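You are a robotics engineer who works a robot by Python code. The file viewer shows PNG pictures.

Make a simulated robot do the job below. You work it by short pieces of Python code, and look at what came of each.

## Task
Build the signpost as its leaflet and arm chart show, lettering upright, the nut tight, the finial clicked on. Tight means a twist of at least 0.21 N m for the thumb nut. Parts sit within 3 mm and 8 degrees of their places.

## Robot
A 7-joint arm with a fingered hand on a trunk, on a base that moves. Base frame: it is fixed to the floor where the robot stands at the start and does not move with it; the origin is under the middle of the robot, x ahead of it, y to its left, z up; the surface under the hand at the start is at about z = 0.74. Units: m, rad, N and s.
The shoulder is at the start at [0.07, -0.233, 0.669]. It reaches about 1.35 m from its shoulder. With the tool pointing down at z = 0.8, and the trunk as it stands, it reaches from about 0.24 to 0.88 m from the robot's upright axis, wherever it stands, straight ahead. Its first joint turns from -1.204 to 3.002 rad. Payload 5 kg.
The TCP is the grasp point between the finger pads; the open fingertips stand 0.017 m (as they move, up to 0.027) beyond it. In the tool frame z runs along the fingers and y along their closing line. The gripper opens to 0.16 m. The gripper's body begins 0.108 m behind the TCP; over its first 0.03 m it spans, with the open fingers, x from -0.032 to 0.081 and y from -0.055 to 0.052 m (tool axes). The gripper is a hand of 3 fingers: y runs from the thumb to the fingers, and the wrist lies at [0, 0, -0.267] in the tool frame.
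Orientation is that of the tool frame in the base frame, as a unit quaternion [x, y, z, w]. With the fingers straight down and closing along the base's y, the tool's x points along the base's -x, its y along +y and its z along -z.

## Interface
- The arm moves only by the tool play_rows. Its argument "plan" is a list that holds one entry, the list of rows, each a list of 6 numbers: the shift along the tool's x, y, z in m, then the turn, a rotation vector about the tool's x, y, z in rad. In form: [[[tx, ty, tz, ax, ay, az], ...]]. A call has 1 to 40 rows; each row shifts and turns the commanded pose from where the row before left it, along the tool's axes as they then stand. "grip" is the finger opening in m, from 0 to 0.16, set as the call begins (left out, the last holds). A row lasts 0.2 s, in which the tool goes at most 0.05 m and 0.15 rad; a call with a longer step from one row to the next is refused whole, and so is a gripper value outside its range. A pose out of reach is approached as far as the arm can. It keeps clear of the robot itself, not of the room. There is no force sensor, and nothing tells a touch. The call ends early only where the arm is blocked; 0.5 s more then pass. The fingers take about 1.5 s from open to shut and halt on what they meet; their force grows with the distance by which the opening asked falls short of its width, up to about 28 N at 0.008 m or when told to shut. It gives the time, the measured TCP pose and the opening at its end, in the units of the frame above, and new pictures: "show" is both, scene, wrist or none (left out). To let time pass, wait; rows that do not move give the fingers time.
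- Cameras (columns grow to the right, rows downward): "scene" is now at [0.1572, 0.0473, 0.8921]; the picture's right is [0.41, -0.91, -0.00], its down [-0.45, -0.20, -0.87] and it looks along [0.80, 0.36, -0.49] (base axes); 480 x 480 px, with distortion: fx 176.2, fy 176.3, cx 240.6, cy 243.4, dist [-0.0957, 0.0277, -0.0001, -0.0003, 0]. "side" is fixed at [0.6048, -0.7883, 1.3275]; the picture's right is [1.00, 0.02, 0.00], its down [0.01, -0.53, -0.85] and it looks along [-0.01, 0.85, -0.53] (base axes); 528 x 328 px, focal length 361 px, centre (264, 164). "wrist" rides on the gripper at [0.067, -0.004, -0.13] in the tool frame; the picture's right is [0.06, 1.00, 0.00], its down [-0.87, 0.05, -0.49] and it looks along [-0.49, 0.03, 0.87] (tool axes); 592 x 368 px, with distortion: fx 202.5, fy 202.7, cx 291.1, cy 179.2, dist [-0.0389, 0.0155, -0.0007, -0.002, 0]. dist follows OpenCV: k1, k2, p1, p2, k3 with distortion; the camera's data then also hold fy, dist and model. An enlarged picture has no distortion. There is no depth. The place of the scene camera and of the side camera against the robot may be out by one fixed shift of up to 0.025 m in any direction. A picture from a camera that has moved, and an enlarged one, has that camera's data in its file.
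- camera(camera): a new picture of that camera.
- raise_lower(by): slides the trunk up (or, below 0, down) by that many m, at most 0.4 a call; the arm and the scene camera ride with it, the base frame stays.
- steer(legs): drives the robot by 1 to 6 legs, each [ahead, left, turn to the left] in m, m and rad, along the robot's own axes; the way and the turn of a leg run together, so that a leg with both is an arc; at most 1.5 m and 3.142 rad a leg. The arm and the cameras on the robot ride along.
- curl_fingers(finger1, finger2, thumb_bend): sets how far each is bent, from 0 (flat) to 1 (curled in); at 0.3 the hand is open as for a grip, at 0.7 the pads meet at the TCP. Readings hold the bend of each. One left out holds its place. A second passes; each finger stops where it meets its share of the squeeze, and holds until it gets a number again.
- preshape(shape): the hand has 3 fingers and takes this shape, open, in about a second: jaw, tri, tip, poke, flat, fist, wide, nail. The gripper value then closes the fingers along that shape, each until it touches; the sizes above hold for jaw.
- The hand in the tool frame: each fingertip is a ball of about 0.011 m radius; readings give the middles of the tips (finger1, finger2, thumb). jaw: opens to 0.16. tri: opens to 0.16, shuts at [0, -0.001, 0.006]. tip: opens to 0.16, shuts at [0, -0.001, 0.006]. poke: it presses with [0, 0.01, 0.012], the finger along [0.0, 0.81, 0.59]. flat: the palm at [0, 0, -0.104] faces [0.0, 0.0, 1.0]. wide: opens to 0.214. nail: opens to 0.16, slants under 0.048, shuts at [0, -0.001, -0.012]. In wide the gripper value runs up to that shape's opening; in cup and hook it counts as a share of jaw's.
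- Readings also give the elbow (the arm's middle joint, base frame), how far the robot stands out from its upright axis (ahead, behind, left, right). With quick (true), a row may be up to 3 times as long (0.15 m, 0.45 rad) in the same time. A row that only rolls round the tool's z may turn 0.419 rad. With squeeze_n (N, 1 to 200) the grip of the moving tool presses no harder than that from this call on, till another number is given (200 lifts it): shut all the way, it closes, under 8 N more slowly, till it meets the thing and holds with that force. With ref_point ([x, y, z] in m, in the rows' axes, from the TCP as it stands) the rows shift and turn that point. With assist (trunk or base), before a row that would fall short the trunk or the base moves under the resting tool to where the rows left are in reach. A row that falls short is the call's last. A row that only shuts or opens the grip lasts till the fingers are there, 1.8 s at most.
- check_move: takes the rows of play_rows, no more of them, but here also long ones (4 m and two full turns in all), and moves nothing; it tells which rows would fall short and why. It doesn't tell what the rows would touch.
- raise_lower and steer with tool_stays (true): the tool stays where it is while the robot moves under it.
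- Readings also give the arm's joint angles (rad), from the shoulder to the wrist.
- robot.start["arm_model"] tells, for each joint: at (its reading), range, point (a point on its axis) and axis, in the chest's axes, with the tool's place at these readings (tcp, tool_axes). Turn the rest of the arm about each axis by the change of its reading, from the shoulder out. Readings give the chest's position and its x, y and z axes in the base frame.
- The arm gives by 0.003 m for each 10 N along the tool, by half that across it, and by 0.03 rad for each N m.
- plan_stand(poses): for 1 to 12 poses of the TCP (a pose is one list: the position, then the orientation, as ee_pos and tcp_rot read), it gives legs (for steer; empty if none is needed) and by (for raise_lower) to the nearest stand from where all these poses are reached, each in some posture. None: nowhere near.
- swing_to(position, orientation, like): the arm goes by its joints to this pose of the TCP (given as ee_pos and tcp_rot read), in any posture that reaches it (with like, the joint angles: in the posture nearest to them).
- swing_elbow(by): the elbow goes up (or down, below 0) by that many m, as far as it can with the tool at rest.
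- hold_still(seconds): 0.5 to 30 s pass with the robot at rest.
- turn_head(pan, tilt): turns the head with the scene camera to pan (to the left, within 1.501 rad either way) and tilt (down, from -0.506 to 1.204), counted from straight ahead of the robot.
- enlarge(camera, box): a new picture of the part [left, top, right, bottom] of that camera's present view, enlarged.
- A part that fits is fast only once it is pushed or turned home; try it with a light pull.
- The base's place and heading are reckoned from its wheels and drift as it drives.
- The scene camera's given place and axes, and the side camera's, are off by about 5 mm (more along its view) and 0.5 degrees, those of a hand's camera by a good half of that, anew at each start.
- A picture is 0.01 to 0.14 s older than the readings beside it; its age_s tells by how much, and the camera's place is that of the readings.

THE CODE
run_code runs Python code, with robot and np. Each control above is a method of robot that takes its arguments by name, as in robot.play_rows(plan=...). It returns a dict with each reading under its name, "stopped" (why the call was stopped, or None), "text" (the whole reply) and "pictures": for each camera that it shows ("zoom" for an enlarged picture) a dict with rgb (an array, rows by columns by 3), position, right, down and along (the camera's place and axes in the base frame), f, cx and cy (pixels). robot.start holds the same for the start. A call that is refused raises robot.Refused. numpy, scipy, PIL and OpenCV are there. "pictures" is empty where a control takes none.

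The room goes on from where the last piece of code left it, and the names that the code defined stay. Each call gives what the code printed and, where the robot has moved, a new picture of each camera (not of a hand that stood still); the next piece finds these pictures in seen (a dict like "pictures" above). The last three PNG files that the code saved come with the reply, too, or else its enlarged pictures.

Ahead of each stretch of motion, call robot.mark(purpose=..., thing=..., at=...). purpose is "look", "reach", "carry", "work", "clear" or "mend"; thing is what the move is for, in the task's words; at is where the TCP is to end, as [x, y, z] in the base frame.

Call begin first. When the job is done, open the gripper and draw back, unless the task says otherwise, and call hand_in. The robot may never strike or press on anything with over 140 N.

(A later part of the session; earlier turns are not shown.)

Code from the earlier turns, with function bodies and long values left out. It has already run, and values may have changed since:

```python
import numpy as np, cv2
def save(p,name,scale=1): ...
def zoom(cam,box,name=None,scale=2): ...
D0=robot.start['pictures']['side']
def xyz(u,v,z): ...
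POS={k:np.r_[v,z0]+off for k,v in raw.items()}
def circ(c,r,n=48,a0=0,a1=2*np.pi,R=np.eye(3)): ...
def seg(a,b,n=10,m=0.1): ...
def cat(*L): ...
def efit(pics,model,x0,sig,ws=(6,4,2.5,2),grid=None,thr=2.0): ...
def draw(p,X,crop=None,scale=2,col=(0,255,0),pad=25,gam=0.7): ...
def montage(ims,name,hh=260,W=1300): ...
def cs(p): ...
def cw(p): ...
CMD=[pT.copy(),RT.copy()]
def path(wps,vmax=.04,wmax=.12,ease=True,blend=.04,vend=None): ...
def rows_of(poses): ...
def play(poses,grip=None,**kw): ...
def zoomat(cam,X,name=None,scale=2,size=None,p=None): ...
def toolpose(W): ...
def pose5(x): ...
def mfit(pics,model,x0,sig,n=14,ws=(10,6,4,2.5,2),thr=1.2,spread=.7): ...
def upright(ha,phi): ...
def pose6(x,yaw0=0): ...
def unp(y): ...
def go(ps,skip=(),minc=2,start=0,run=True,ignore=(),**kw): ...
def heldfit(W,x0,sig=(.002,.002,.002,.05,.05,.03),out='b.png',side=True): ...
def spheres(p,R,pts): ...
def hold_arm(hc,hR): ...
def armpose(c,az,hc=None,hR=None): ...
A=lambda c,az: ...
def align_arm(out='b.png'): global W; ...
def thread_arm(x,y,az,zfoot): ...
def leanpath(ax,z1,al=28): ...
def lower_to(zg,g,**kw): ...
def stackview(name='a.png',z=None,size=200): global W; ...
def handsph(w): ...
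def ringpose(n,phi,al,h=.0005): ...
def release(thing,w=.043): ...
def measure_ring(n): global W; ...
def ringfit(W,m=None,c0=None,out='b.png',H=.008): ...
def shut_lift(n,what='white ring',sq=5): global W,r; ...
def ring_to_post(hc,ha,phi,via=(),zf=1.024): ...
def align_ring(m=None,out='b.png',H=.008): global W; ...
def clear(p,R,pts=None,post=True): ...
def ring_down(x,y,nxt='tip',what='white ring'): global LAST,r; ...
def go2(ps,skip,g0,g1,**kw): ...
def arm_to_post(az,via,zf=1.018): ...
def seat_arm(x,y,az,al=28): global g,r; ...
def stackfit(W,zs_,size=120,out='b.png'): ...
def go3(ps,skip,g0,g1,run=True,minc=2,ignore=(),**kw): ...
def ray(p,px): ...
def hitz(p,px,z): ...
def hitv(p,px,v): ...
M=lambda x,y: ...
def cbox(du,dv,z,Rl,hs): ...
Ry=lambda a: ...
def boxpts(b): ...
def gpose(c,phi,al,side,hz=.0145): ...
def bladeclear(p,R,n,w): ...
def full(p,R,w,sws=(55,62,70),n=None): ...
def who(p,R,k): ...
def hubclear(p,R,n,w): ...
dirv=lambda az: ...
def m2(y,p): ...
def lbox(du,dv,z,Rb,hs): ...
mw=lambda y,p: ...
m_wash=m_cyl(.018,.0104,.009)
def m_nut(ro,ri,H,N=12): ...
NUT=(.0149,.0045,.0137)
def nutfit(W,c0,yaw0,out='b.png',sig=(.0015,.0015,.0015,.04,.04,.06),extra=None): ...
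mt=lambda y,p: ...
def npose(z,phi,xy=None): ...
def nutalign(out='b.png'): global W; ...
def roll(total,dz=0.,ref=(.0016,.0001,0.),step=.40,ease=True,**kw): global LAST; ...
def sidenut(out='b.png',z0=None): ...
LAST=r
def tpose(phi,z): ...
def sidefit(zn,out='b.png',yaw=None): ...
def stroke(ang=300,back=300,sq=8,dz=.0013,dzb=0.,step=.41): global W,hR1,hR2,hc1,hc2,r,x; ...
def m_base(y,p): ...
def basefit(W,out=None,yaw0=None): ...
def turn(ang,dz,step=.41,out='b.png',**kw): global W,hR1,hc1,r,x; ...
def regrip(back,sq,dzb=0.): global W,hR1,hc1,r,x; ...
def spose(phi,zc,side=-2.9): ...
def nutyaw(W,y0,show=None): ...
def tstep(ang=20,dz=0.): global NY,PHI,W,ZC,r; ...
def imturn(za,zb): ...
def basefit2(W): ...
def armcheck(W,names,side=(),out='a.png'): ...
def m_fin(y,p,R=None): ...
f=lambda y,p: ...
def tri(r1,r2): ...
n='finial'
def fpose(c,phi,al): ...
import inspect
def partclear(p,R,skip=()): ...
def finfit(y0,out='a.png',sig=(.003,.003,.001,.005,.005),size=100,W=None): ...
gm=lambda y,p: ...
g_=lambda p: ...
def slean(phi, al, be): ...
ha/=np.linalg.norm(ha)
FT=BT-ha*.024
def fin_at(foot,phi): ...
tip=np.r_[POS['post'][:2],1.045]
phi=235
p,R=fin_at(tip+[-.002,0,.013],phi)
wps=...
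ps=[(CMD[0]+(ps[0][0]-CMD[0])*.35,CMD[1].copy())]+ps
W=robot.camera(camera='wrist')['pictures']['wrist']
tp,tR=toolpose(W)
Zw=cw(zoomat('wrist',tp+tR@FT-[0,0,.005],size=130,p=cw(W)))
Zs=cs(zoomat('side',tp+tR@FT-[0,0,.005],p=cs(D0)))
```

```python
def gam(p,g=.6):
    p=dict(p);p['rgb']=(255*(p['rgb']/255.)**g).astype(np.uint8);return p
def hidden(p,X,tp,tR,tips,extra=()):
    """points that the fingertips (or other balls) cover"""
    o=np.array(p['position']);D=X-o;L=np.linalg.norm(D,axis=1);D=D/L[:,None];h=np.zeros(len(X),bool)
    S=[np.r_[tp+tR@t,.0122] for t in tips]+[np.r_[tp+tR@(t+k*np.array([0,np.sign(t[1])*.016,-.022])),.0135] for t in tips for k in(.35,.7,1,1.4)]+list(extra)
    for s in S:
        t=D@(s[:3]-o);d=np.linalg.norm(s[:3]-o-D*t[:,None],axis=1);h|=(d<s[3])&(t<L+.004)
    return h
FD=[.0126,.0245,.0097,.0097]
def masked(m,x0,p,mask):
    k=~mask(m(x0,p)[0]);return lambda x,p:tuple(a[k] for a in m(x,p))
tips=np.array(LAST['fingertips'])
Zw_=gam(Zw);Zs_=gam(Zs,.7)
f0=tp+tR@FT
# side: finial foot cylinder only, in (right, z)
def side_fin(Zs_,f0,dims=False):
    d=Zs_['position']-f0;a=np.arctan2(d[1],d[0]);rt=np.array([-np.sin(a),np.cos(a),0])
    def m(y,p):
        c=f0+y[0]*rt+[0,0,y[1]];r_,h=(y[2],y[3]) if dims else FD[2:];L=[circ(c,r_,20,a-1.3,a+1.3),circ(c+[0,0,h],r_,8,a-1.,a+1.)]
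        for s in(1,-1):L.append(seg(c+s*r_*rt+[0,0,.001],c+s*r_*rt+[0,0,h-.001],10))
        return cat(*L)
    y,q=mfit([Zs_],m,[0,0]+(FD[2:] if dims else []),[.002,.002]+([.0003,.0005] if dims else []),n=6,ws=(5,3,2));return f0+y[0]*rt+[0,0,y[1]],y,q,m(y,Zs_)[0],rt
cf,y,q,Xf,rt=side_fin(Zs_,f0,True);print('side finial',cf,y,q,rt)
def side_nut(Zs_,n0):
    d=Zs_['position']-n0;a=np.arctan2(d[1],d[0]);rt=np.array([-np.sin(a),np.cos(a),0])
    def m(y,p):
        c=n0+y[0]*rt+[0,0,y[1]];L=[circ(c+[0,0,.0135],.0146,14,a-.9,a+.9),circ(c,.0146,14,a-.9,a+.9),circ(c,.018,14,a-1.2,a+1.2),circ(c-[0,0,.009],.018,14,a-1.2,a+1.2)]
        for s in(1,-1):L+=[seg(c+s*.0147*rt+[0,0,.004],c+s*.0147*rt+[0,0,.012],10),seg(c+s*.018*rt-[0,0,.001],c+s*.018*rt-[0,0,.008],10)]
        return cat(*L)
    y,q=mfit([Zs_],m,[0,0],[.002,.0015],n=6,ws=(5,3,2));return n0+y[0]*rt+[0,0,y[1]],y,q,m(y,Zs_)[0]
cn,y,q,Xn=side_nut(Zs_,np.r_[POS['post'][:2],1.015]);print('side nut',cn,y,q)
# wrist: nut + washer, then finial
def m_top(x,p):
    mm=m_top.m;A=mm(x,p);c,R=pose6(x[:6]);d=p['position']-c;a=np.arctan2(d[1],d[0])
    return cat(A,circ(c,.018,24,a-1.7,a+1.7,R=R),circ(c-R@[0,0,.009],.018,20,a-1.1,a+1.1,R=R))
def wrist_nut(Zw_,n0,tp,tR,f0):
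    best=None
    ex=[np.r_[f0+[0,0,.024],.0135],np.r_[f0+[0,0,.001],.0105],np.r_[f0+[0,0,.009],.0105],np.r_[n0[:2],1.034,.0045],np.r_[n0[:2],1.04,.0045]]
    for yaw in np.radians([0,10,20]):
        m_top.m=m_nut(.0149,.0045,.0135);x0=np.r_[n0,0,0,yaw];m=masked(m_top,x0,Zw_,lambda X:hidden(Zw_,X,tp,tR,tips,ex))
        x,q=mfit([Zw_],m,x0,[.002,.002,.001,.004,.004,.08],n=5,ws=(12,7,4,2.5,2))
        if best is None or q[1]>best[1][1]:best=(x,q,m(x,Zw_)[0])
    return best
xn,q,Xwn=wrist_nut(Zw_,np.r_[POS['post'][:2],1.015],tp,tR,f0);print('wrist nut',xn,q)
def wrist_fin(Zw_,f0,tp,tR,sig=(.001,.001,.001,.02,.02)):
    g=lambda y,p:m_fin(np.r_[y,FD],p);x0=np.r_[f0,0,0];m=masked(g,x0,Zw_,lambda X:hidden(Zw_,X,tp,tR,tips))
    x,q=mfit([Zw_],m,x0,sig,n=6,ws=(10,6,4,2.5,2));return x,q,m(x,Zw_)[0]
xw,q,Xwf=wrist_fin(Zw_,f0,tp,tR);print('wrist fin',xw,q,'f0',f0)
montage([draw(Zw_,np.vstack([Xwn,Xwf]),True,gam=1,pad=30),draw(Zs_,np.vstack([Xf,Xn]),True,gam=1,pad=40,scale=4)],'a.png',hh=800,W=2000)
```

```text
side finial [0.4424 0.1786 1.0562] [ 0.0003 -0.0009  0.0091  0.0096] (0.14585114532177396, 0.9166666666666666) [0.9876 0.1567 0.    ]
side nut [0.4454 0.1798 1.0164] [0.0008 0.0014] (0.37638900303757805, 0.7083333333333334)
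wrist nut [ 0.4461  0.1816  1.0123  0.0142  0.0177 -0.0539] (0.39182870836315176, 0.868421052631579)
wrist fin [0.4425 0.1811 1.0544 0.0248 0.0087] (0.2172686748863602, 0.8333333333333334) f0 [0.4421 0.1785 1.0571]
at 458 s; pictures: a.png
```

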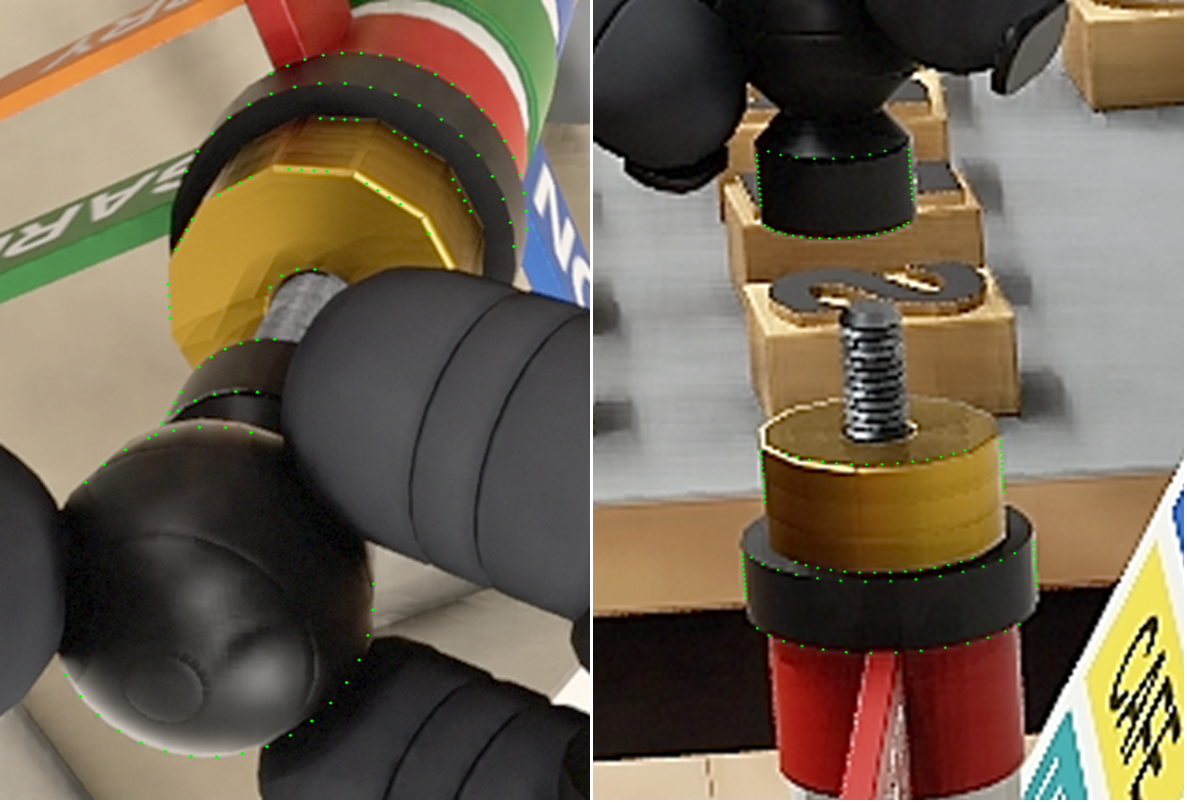

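```python
FD=[.0124,.024,.0093,.0096]
def joint(Zw_,Zs_,n0,yaw0,f0,tp,tR,out='a.png',freed=True,tipz=True):
    tips=np.array(LAST['fingertips'])
    d=Zs_['position']-n0;a=np.arctan2(d[1],d[0]);rt=np.array([-np.sin(a),np.cos(a),0]);mm=m_nut(.0149,.0045,.0135);m_top.m=mm
    def raw(x,p):
        nn,ff=x[:3],x[4:7];fd=x[11:15]
        if p is Zw_: return cat(m_top(np.r_[nn,0,0,x[3]],p),m_fin(np.r_[ff,x[7:9],fd],p))
        sh=x[9]*rt+[0,0,x[10]];c=nn+sh;L=[circ(c+[0,0,.0135],.0146,14,a-.9,a+.9),circ(c,.0146,14,a-.9,a+.9),circ(c,.018,14,a-1.2,a+1.2),circ(c-[0,0,.009],.018,14,a-1.2,a+1.2)]
        for s in(1,-1):L+=[seg(c+s*.0147*rt+[0,0,.004],c+s*.0147*rt+[0,0,.012],8),seg(c+s*.018*rt-[0,0,.001],c+s*.018*rt-[0,0,.008],8),seg(c+s*.0038*rt+[0,0,.017],c+s*.0038*rt+[0,0,.027],10)]
        c,R=pose5(np.r_[ff+sh,x[7:9]]);r_,h=fd[2:];L+=[circ(c,r_,20,a-1.3,a+1.3,R=R),circ(c+R@[0,0,h],r_,8,a-1.,a+1.,R=R)]
        for s in(1,-1):L.append(seg(c+R@(s*r_*rt+[0,0,.001]),c+R@(s*r_*rt+[0,0,h-.001]),10))
        return cat(*L)
    cn,_,_,_=side_nut(Zs_,n0);sh=cn-n0
    x0=np.r_[n0,yaw0,f0,0,0,sh@rt,sh[2],FD]
    Xn_=m_top(np.r_[n0,0,0,yaw0],Zw_)[0];X=raw(x0,Zw_)[0]
    ex=[np.r_[f0+[0,0,.024],.0135],np.r_[f0+[0,0,.001],.0105],np.r_[f0+[0,0,.009],.0105],np.r_[n0[:2],n0[2]+.019,.0045]]
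    k=np.r_[~hidden(Zw_,Xn_,tp,tR,tips,ex),~hidden(Zw_,X[len(Xn_):],tp,tR,tips)]
    m=lambda x,p:tuple(a_[k] for a_ in raw(x,p)) if p is Zw_ else raw(x,p)
    sig=np.r_[.002,.002,.002,.05,.002,.002,.002,.015,.015,.002,.002,np.array([.0002,.0004,.0002,.0004])*(1 if freed else .05)]
    x,q=efit([Zw_,Zs_],m,x0,sig,ws=(6,4,3,2.5,2),thr=1.2)
    print('nut',x[:3],'foot',x[4:7],'d mm',np.round((x[4:7]-x[:3])*1000,2),'tilt',np.degrees(x[7:9]),'dims',x[11:],q,'foot in tool',tR.T@(x[4:7]-tp))
    if out: montage([draw(Zw_,m(x,Zw_)[0],True,gam=1,pad=30),draw(Zs_,m(x,Zs_)[0],True,gam=1,pad=40,scale=4)],out,hh=800,W=2000)
    return x
xj=joint(Zw_,Zs_,xn[:3],xn[5],xw[:3]+[-.0003,-.0008,-.0008],tp,tR,freed=False,out=None)
xj=joint(Zw_,Zs_,xj[:3],xj[3],xj[4:7],tp,tR,freed=False,out=None)
xj=joint(Zw_,Zs_,xj[:3],xj[3],xj[4:7],tp,tR)
```

```text
nut [0.4456 0.1812 1.0143] foot [0.4427 0.1807 1.0541] d mm [-2.93 -0.48 39.81] tilt [0.2212 0.4114] dims [0.0124 0.024  0.0093 0.0096] (0.3377284335956018, 0.8178438661710037) foot in tool [0.0016 0.0103 0.03  ]
nut [0.4456 0.1811 1.0144] foot [0.4426 0.1806 1.0542] d mm [-2.95 -0.49 39.81] tilt [0.3121 0.3003] dims [0.0124 0.024  0.0093 0.0096] (0.3341183547558966, 0.8168498168498168) foot in tool [0.0016 0.0103 0.0298]
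nut [0.4457 0.1813 1.0138] foot [0.4428 0.1807 1.0535] d mm [-2.93 -0.56 39.72] tilt [-0.0984  0.1767] dims [0.0126 0.024  0.0092 0.0095] (0.316733922627449, 0.7948717948717948) foot in tool [0.0016 0.0104 0.0306]
at 458 s; pictures: a.png
```

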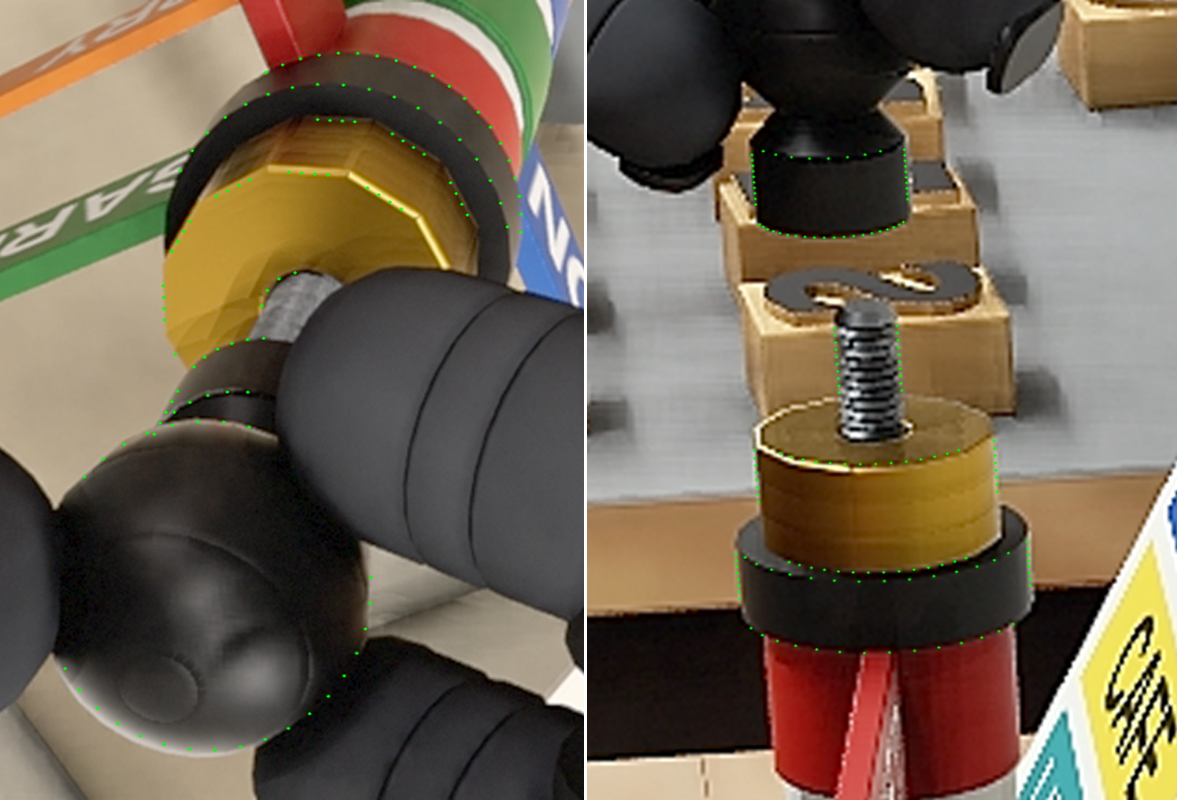

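```python
def meas(out='a.png'):
    global W,tp,tR,Zw_,Zs_,xj,ftool,ntool
    W=robot.camera(camera='wrist')['pictures']['wrist'];tp,tR=toolpose(W);f0=tp+tR@ftool
    Zw_=gam(cw(zoomat('wrist',f0-[0,0,.003],size=130,p=cw(W))));Zs_=gam(cs(zoomat('side',np.r_[xj[:2],1.05],p=cs(D0))),.7)
    xn,q,_=wrist_nut(Zw_,xj[:3].copy(),tp,tR,f0)
    x=joint(Zw_,Zs_,xn[:3],xn[5],f0+(xn[:3]-xj[:3])*[0,0,0],tp,tR,freed=False,out=None)
    xj=joint(Zw_,Zs_,x[:3],x[3],x[4:7],tp,tR,freed=False,out=out);return (xj[4:7]-xj[:3])
ftool=np.array([.0016,.0103,.0299])
p1=CMD[0]+[.00295,.0005,-.009];R=CMD[1].copy()
r=play([(CMD[0]+[.002,.0004,-.003],R),(CMD[0]+[.00295,.0005,-.007],R),(p1,R)])
d=meas()
```

```text
t 458.8 stopped None pos [0.4463, 0.1789, 1.0787] uv [0.4737 0.0822 1.0787] rot [-0.534, 0.831, -0.072, 0.139] grip 0.0165
 q [ 2.032  0.763 -2.025  2.258 -1.271 -0.143  0.517] margin 0.20 J5 sw 71 chest [-0.2531, 0.2459, 1.3708] base [-0.2572, 0.2538, 0.214]
 err mm [-0.1049  0.2577  1.2545] rot mrad [ 1.5136  4.4662 -4.8982] tips [[0.0149, 0.0179, 0.0052], [-0.0154, 0.019, 0.0059], [0.0003, -0.0178, 0.0051]]
nut [0.446  0.1807 1.0157] foot [0.4465 0.1809 1.047 ] d mm [ 0.44  0.16 31.34] tilt [0.1365 0.0964] dims [0.0124 0.024  0.0093 0.0096] (0.3147601881507856, 0.7666666666666667) foot in tool [0.0016 0.0103 0.0298]
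nut [0.446  0.1807 1.0157] foot [0.4464 0.1809 1.0471] d mm [ 0.44  0.16 31.34] tilt [0.1698 0.0854] dims [0.0124 0.024  0.0093 0.0096] (0.3187533551548997, 0.7666666666666667) foot in tool [0.0016 0.0103 0.0297]
at 459 s; pictures: scene, wrist, side, a.png
```

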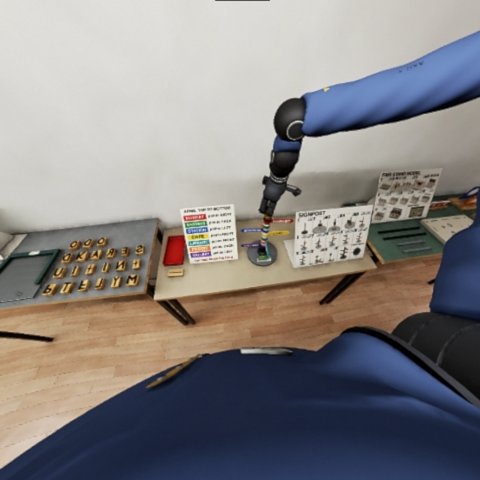

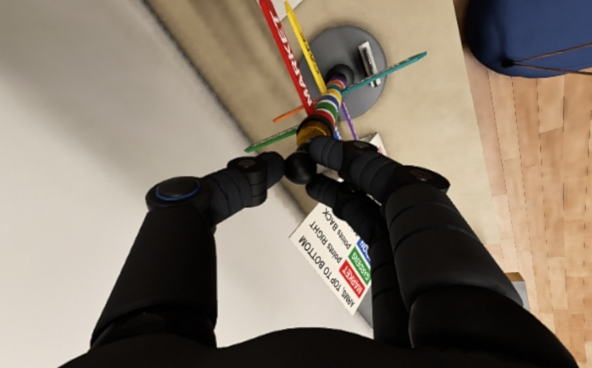

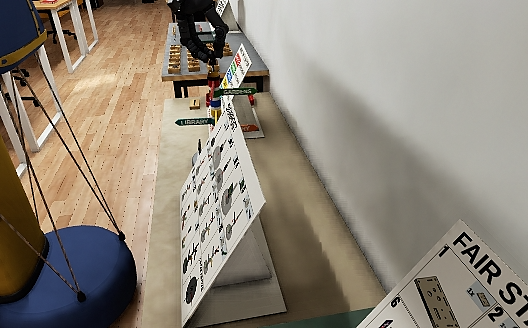

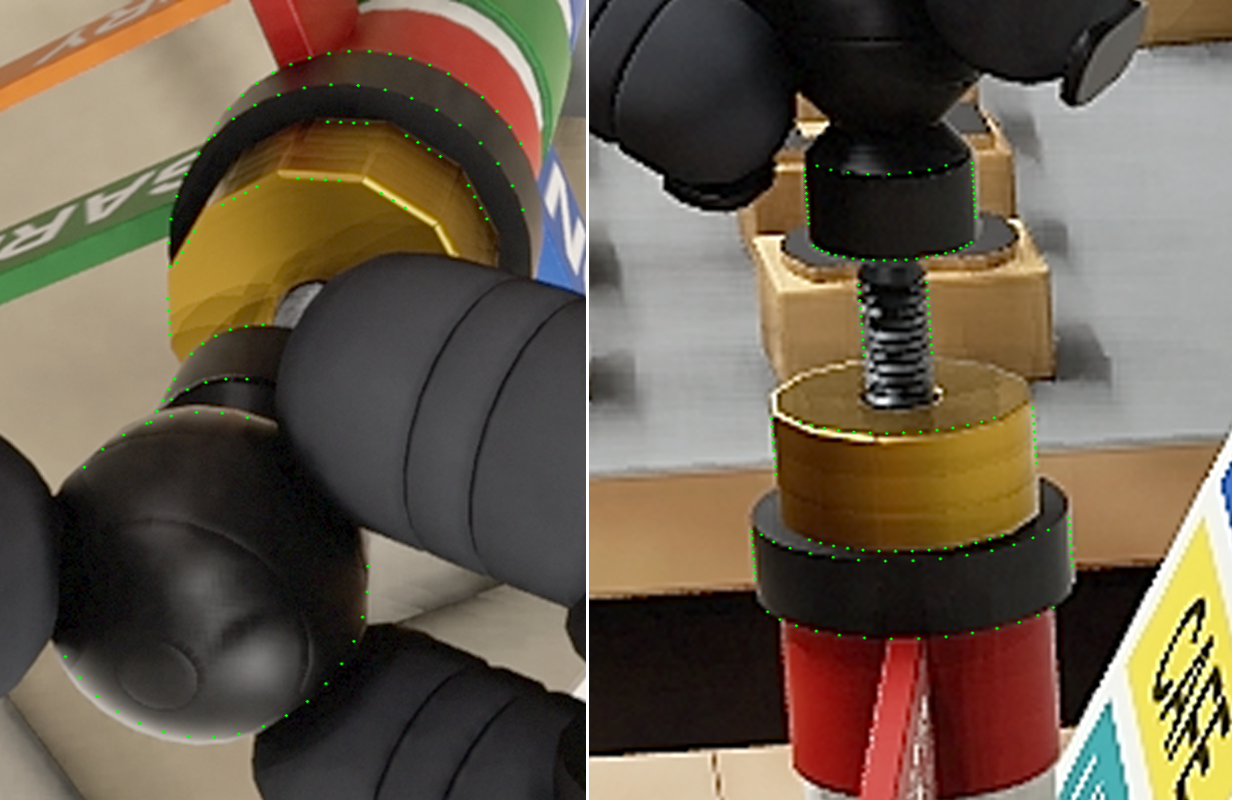

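```python
robot.mark(purpose='work',thing='finial',at=[float(x) for x in CMD[0]+[-.0004,-.0001,-.014]])
p0=CMD[0]+[-.0004,-.0001,0];R=CMD[1].copy()
r=play([(p0-[0,0,z],R) for z in(.002,.004,.006,.008)])
d=meas()
```

```text
t 460.0 stopped None pos [0.4452, 0.1778, 1.0701] uv [0.4724 0.0814 1.0701] rot [-0.534, 0.831, -0.072, 0.139] grip 0.0166
 q [ 2.018  0.761 -2.028  2.258 -1.265 -0.161  0.517] margin 0.20 J5 sw 71 chest [-0.2531, 0.2458, 1.3708] base [-0.2572, 0.2538, 0.214]
 err mm [-0.8049 -0.7423  0.6545] rot mrad [ 1.5136  4.4662 -4.8982] tips [[0.0149, 0.0179, 0.0052], [-0.0154, 0.019, 0.0059], [0.0003, -0.0178, 0.0051]]
nut [0.4472 0.1808 1.0157] foot [0.4473 0.1809 1.0382] d mm [ 0.1   0.03 22.55] tilt [-0.9017 -0.3916] dims [0.0124 0.024  0.0093 0.0096] (0.34095392878930464, 0.7701149425287356) foot in tool [0.0019 0.0099 0.03  ]
nut [0.4471 0.1808 1.0158] foot [0.4472 0.1808 1.0383] d mm [ 0.1   0.03 22.55] tilt [-0.8627 -0.4013] dims [0.0124 0.024  0.0093 0.0096] (0.3451344389896545, 0.7748091603053435) foot in tool [0.002  0.0099 0.0299]
at 460 s; pictures: scene, wrist, side, a.png
```

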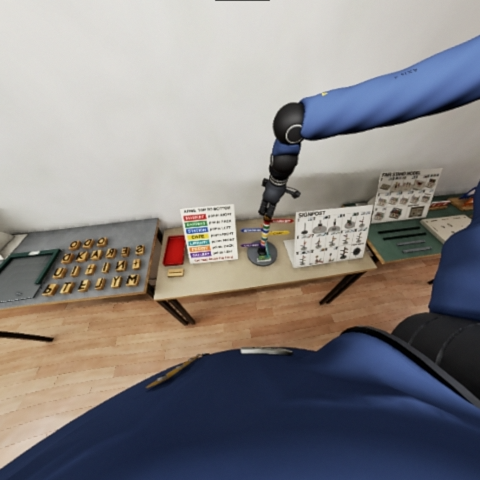

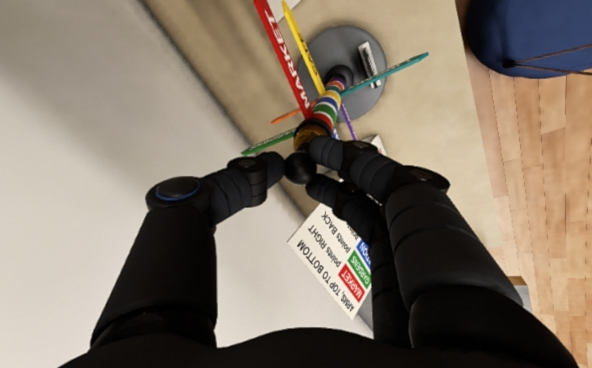

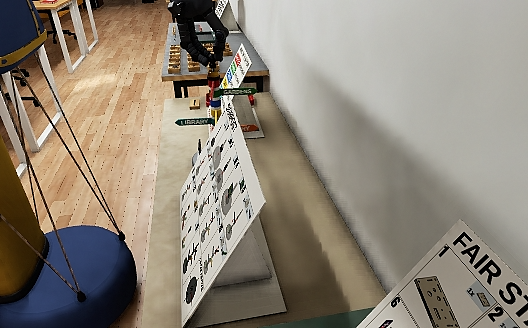

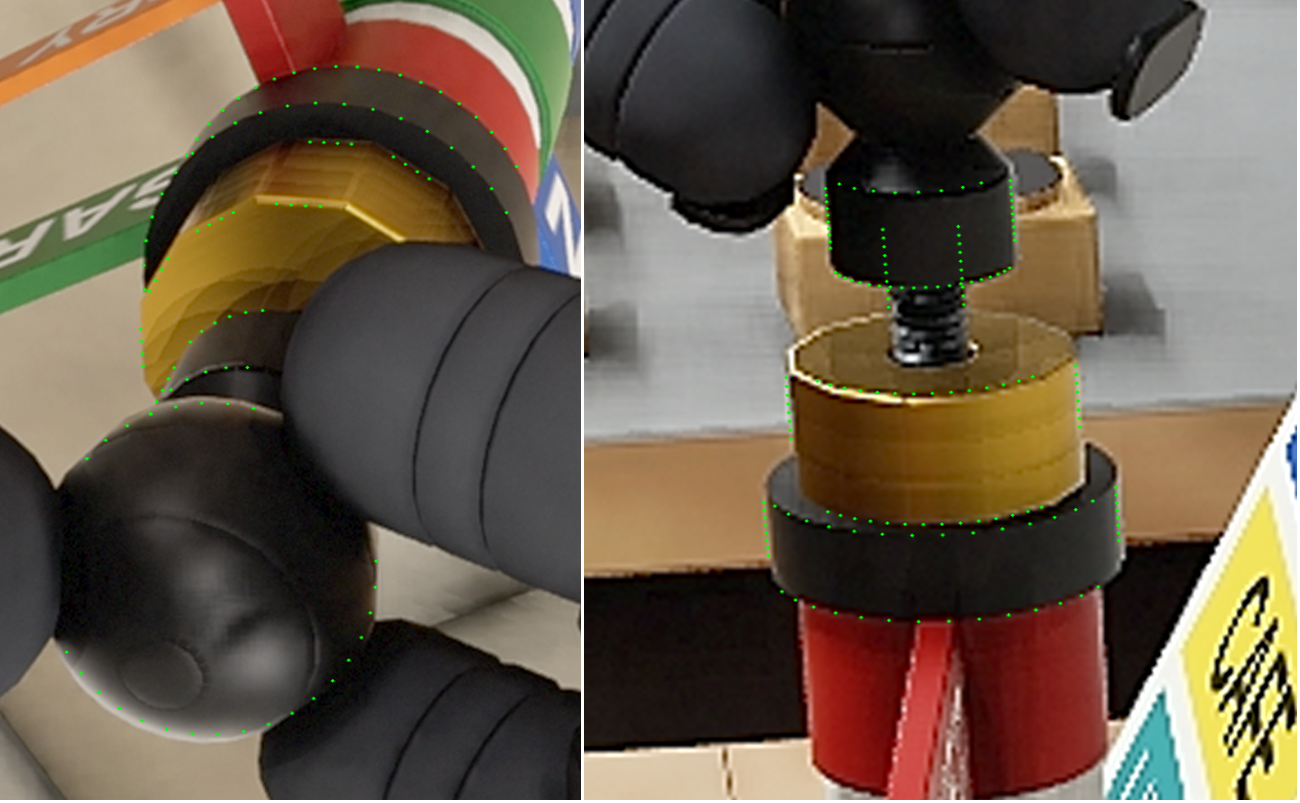

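```python
p0=CMD[0].copy();R=CMD[1].copy()
r=play([(p0-[0,0,z],R) for z in(.002,.004,.0055)])
d=meas()
```

```text
t 461.0 stopped None pos [0.4455, 0.1786, 1.0681] uv [0.4729 0.0821 1.0681] rot [-0.534, 0.831, -0.072, 0.14] grip 0.0166
 q [ 2.012  0.761 -2.03   2.255 -1.264 -0.168  0.515] margin 0.20 J5 sw 71 chest [-0.255, 0.247, 1.3696] base [-0.2572, 0.2538, 0.214]
 err mm [-0.5049  0.0577  4.1545] rot mrad [ 2.5849  2.8075 -4.7506] tips [[0.0149, 0.0179, 0.0052], [-0.015, 0.0192, 0.0062], [0.0004, -0.0178, 0.0042]]
nut [0.4456 0.1803 1.0154] foot [0.4459 0.1801 1.0361] d mm [ 0.3  -0.24 20.69] tilt [-0.7403 -0.0087] dims [0.0124 0.024  0.0093 0.0096] (0.40849312853979514, 0.7716535433070866) foot in tool [0.0021 0.0099 0.0291]
nut [0.4455 0.1803 1.0156] foot [0.4458 0.18   1.0363] d mm [ 0.29 -0.27 20.69] tilt [-0.6513 -0.0315] dims [0.0124 0.024  0.0093 0.0096] (0.40857169169953533, 0.7637795275590551) foot in tool [0.0021 0.0099 0.0289]
at 461 s; pictures: scene, wrist, side, a.png
```

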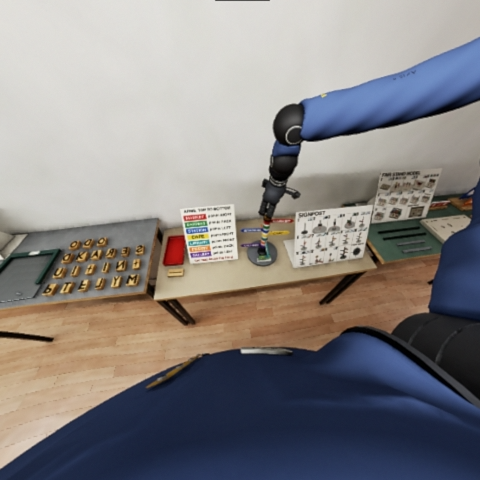

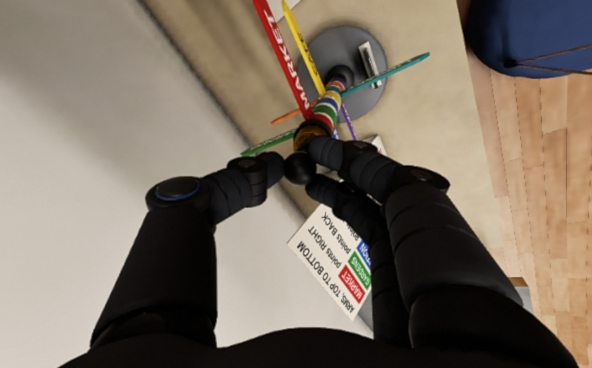

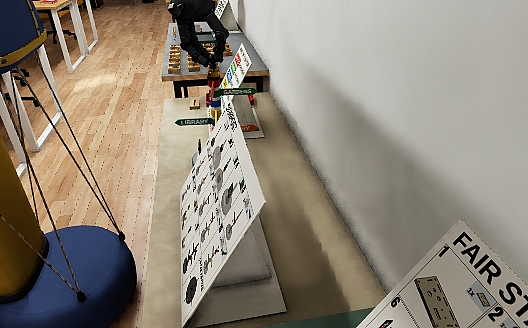

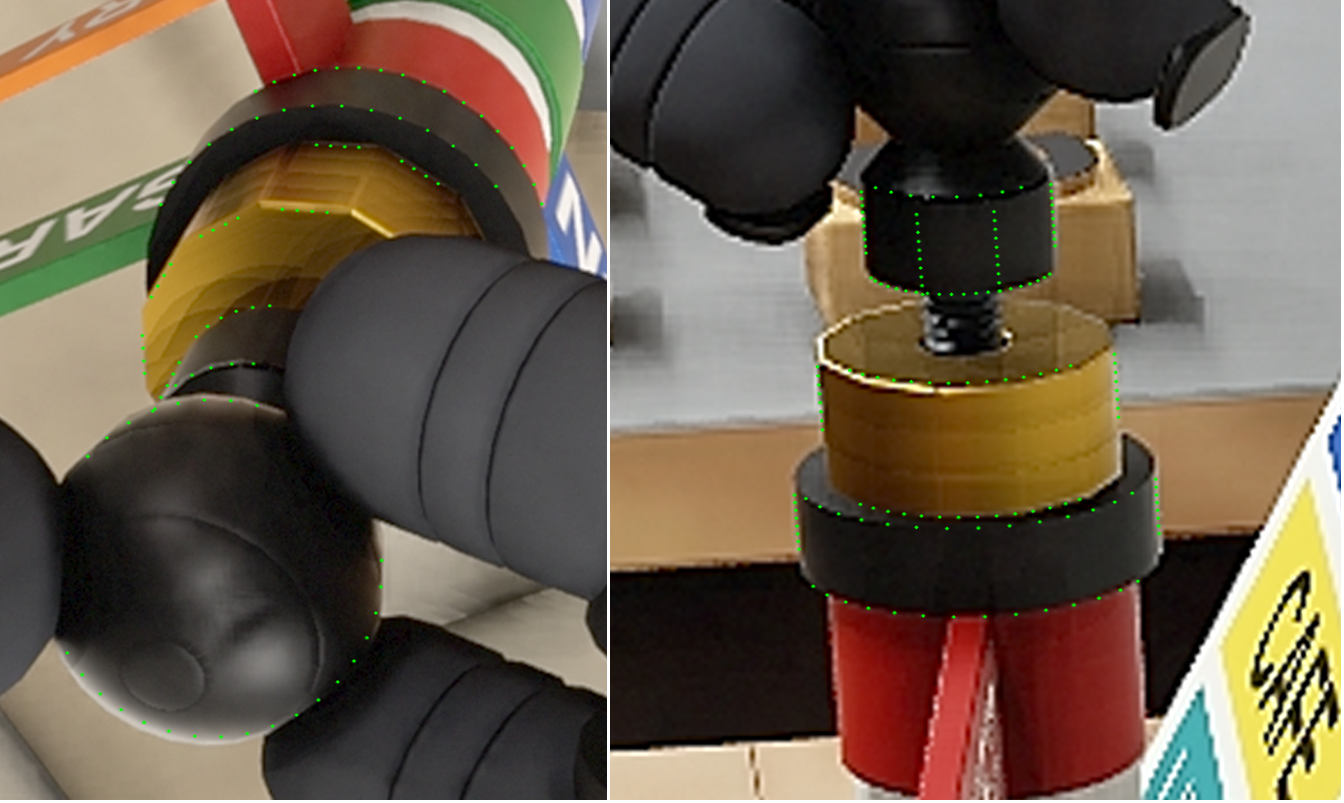

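```python
Z1=zoom('scene',[292,200,372,280]);Z2=zoom('side',[178,215,266,320])
save(Z1,'a.png',3);save(Z2,'b.png',2)
import glob;print(glob.glob('*.png'))
```

```text
['a.png', 'c.png', 'b.png']
at 461 s; pictures: a.png, b.png
```

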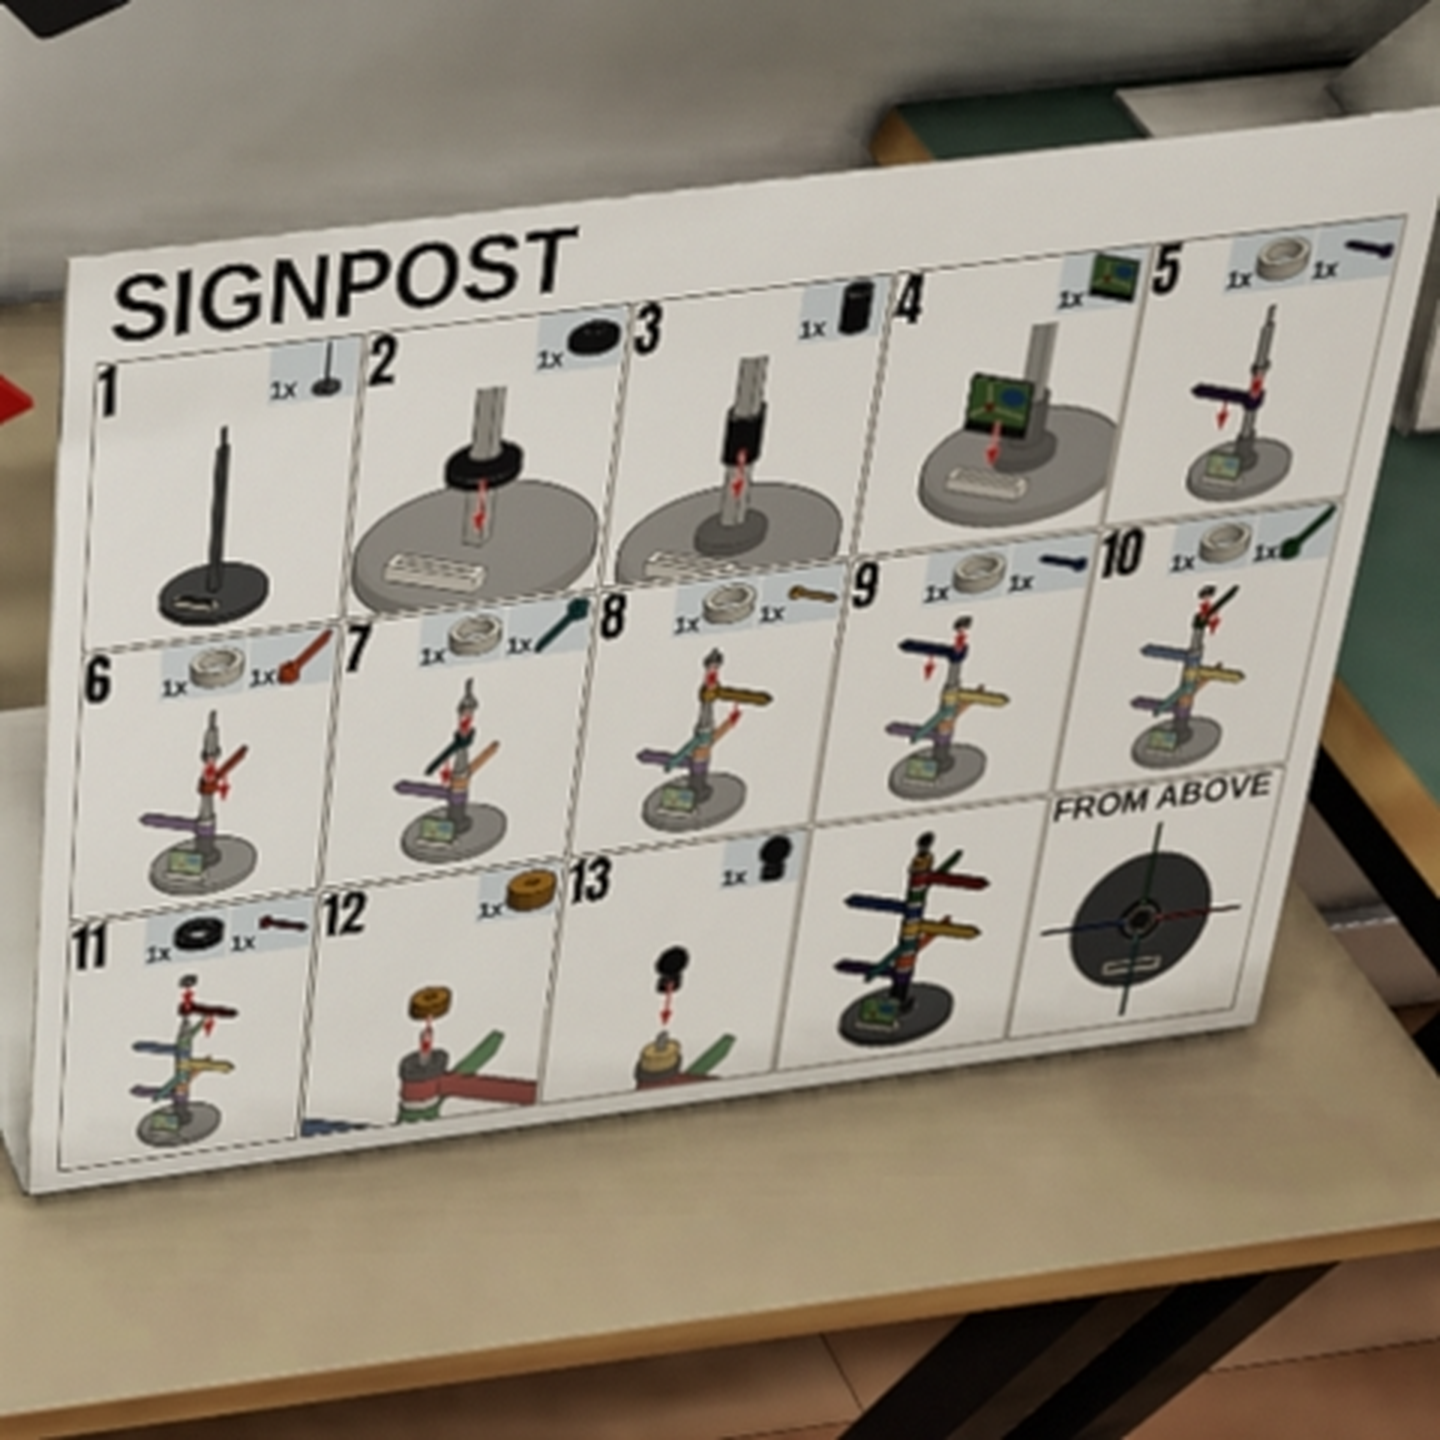

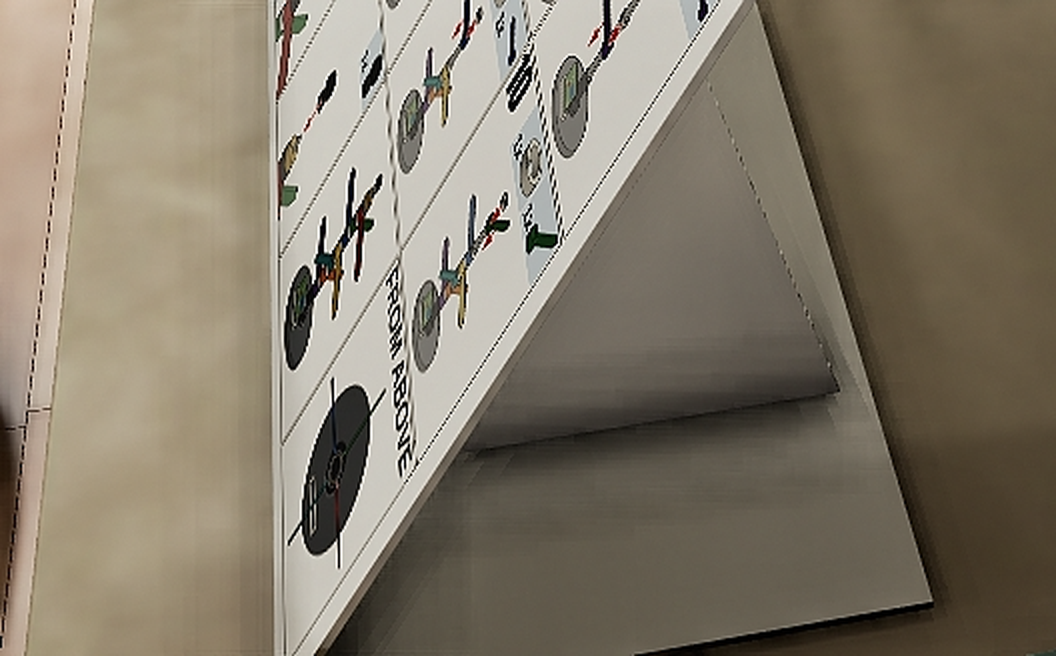

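```python
p0=CMD[0].copy();R=CMD[1].copy()
r=play([(p0-[0,0,z],R) for z in(.001,.0025,.004,.0055,.0055)],grip=0,squeeze_n=16)
d=meas()
```

```text
t 462.0 stopped None pos [0.4458, 0.1765, 1.0653] uv [0.4728 0.08   1.0653] rot [-0.534, 0.831, -0.073, 0.142] grip 0.0162
 q [ 2.007  0.763 -2.03   2.255 -1.262 -0.173  0.513] margin 0.20 J5 sw 71 chest [-0.2553, 0.2467, 1.3704] base [-0.2572, 0.2538, 0.214]
 err mm [-0.2049 -2.0423  6.8545] rot mrad [ 3.0689 -1.5796 -4.7362] tips [[0.0148, 0.0169, 0.004], [-0.0151, 0.0177, 0.0057], [0.0004, -0.0178, 0.0042]]
nut [0.446  0.1818 1.016 ] foot [0.4457 0.1814 1.0358] d mm [-0.25 -0.41 19.73] tilt [-0.6646  0.1857] dims [0.0124 0.024  0.0093 0.0096] (0.32704053227965957, 0.726530612244898) foot in tool [0.0019 0.01   0.0282]
nut [0.446  0.1818 1.0161] foot [0.4457 0.1814 1.0358] d mm [-0.26 -0.42 19.73] tilt [-0.6236  0.222 ] dims [0.0124 0.024  0.0093 0.0096] (0.3104380503873686, 0.7377049180327869) foot in tool [0.0019 0.01   0.0281]
at 462 s; pictures: scene, wrist, side, a.png
```

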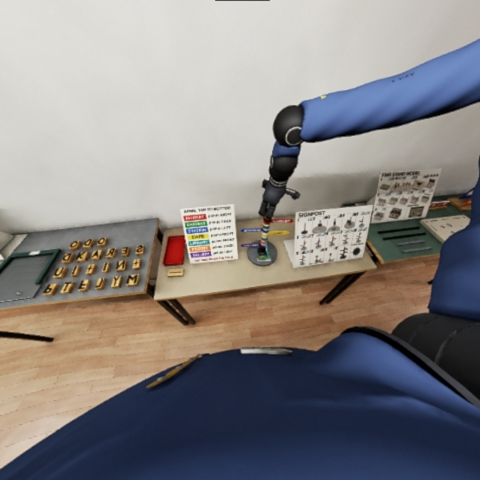

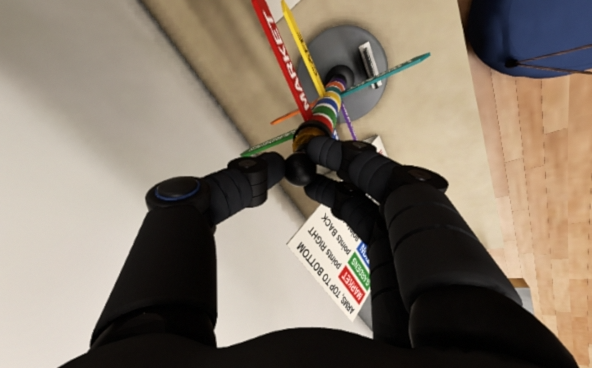

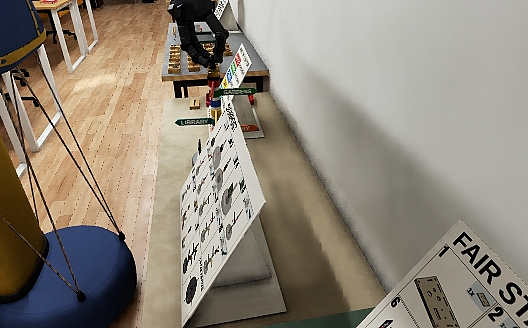

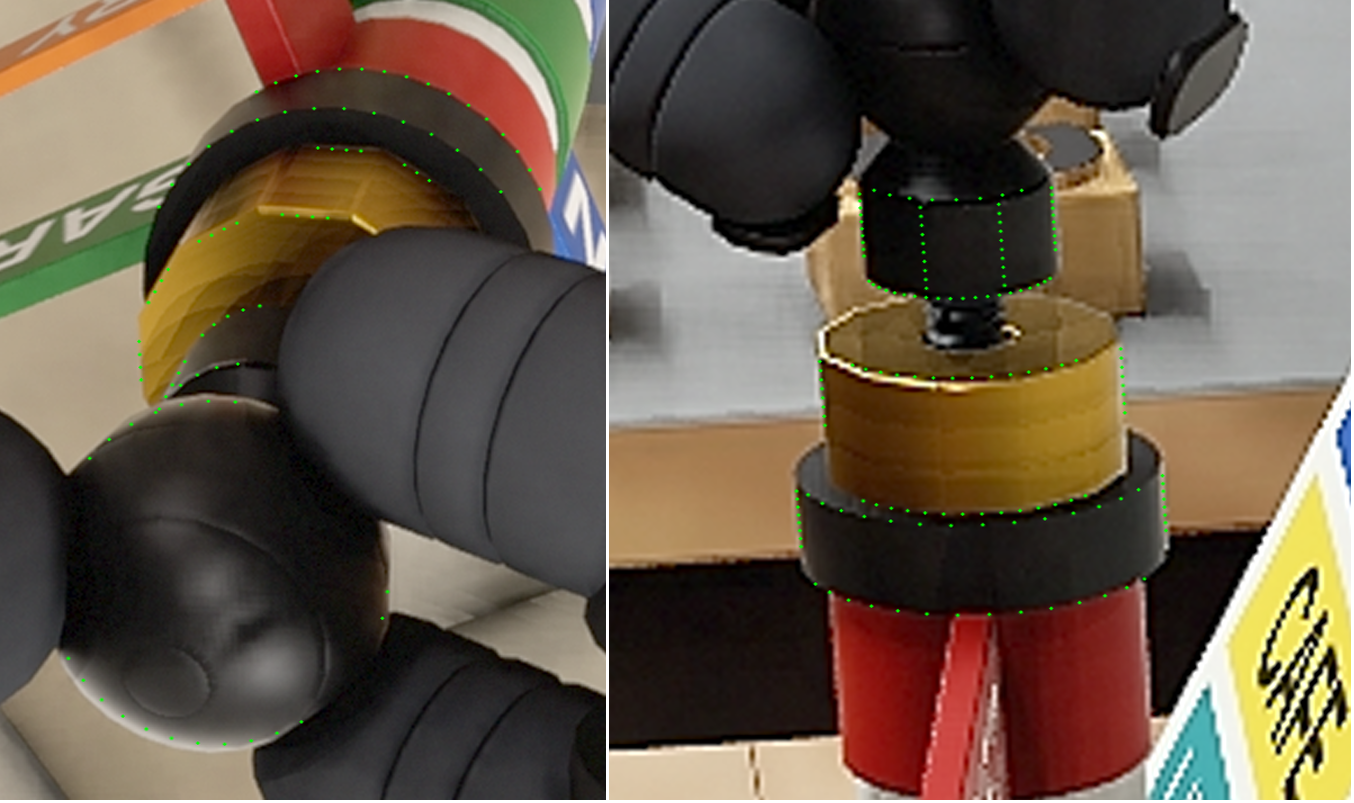

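```python
p0=CMD[0].copy();R=CMD[1].copy()
r=play([(p0+[0,.0003,-z],R) for z in(.0015,.003,.004)],grip=0,squeeze_n=22)
d=meas()
```

```text
t 462.9 stopped None pos [0.4451, 0.1782, 1.0647] uv [0.4724 0.0818 1.0647] rot [-0.534, 0.831, -0.074, 0.141] grip 0.0162
 q [ 2.014  0.759 -2.042  2.253 -1.253 -0.175  0.515] margin 0.21 J5 sw 70 chest [-0.2563, 0.247, 1.3702] base [-0.2572, 0.2538, 0.214]
 err mm [-0.9049 -0.6423 10.2545] rot mrad [ 0.3403 -0.9934 -5.1645] tips [[0.0152, 0.0162, 0.005], [-0.0149, 0.0171, 0.0048], [0.0004, -0.0178, 0.0042]]
nut [0.4457 0.1815 1.0154] foot [0.4453 0.181  1.0352] d mm [-0.43 -0.49 19.74] tilt [-0.8445  0.7035] dims [0.0124 0.024  0.0093 0.0096] (0.2740109763944639, 0.7590361445783133) foot in tool [0.002  0.0101 0.0277]
nut [0.4457 0.1815 1.0155] foot [0.4453 0.181  1.0353] d mm [-0.42 -0.47 19.75] tilt [-0.5885  0.7436] dims [0.0124 0.024  0.0093 0.0096] (0.2994712666089774, 0.7439024390243902) foot in tool [0.002  0.0101 0.0276]
at 463 s; pictures: scene, wrist, side, a.png
```

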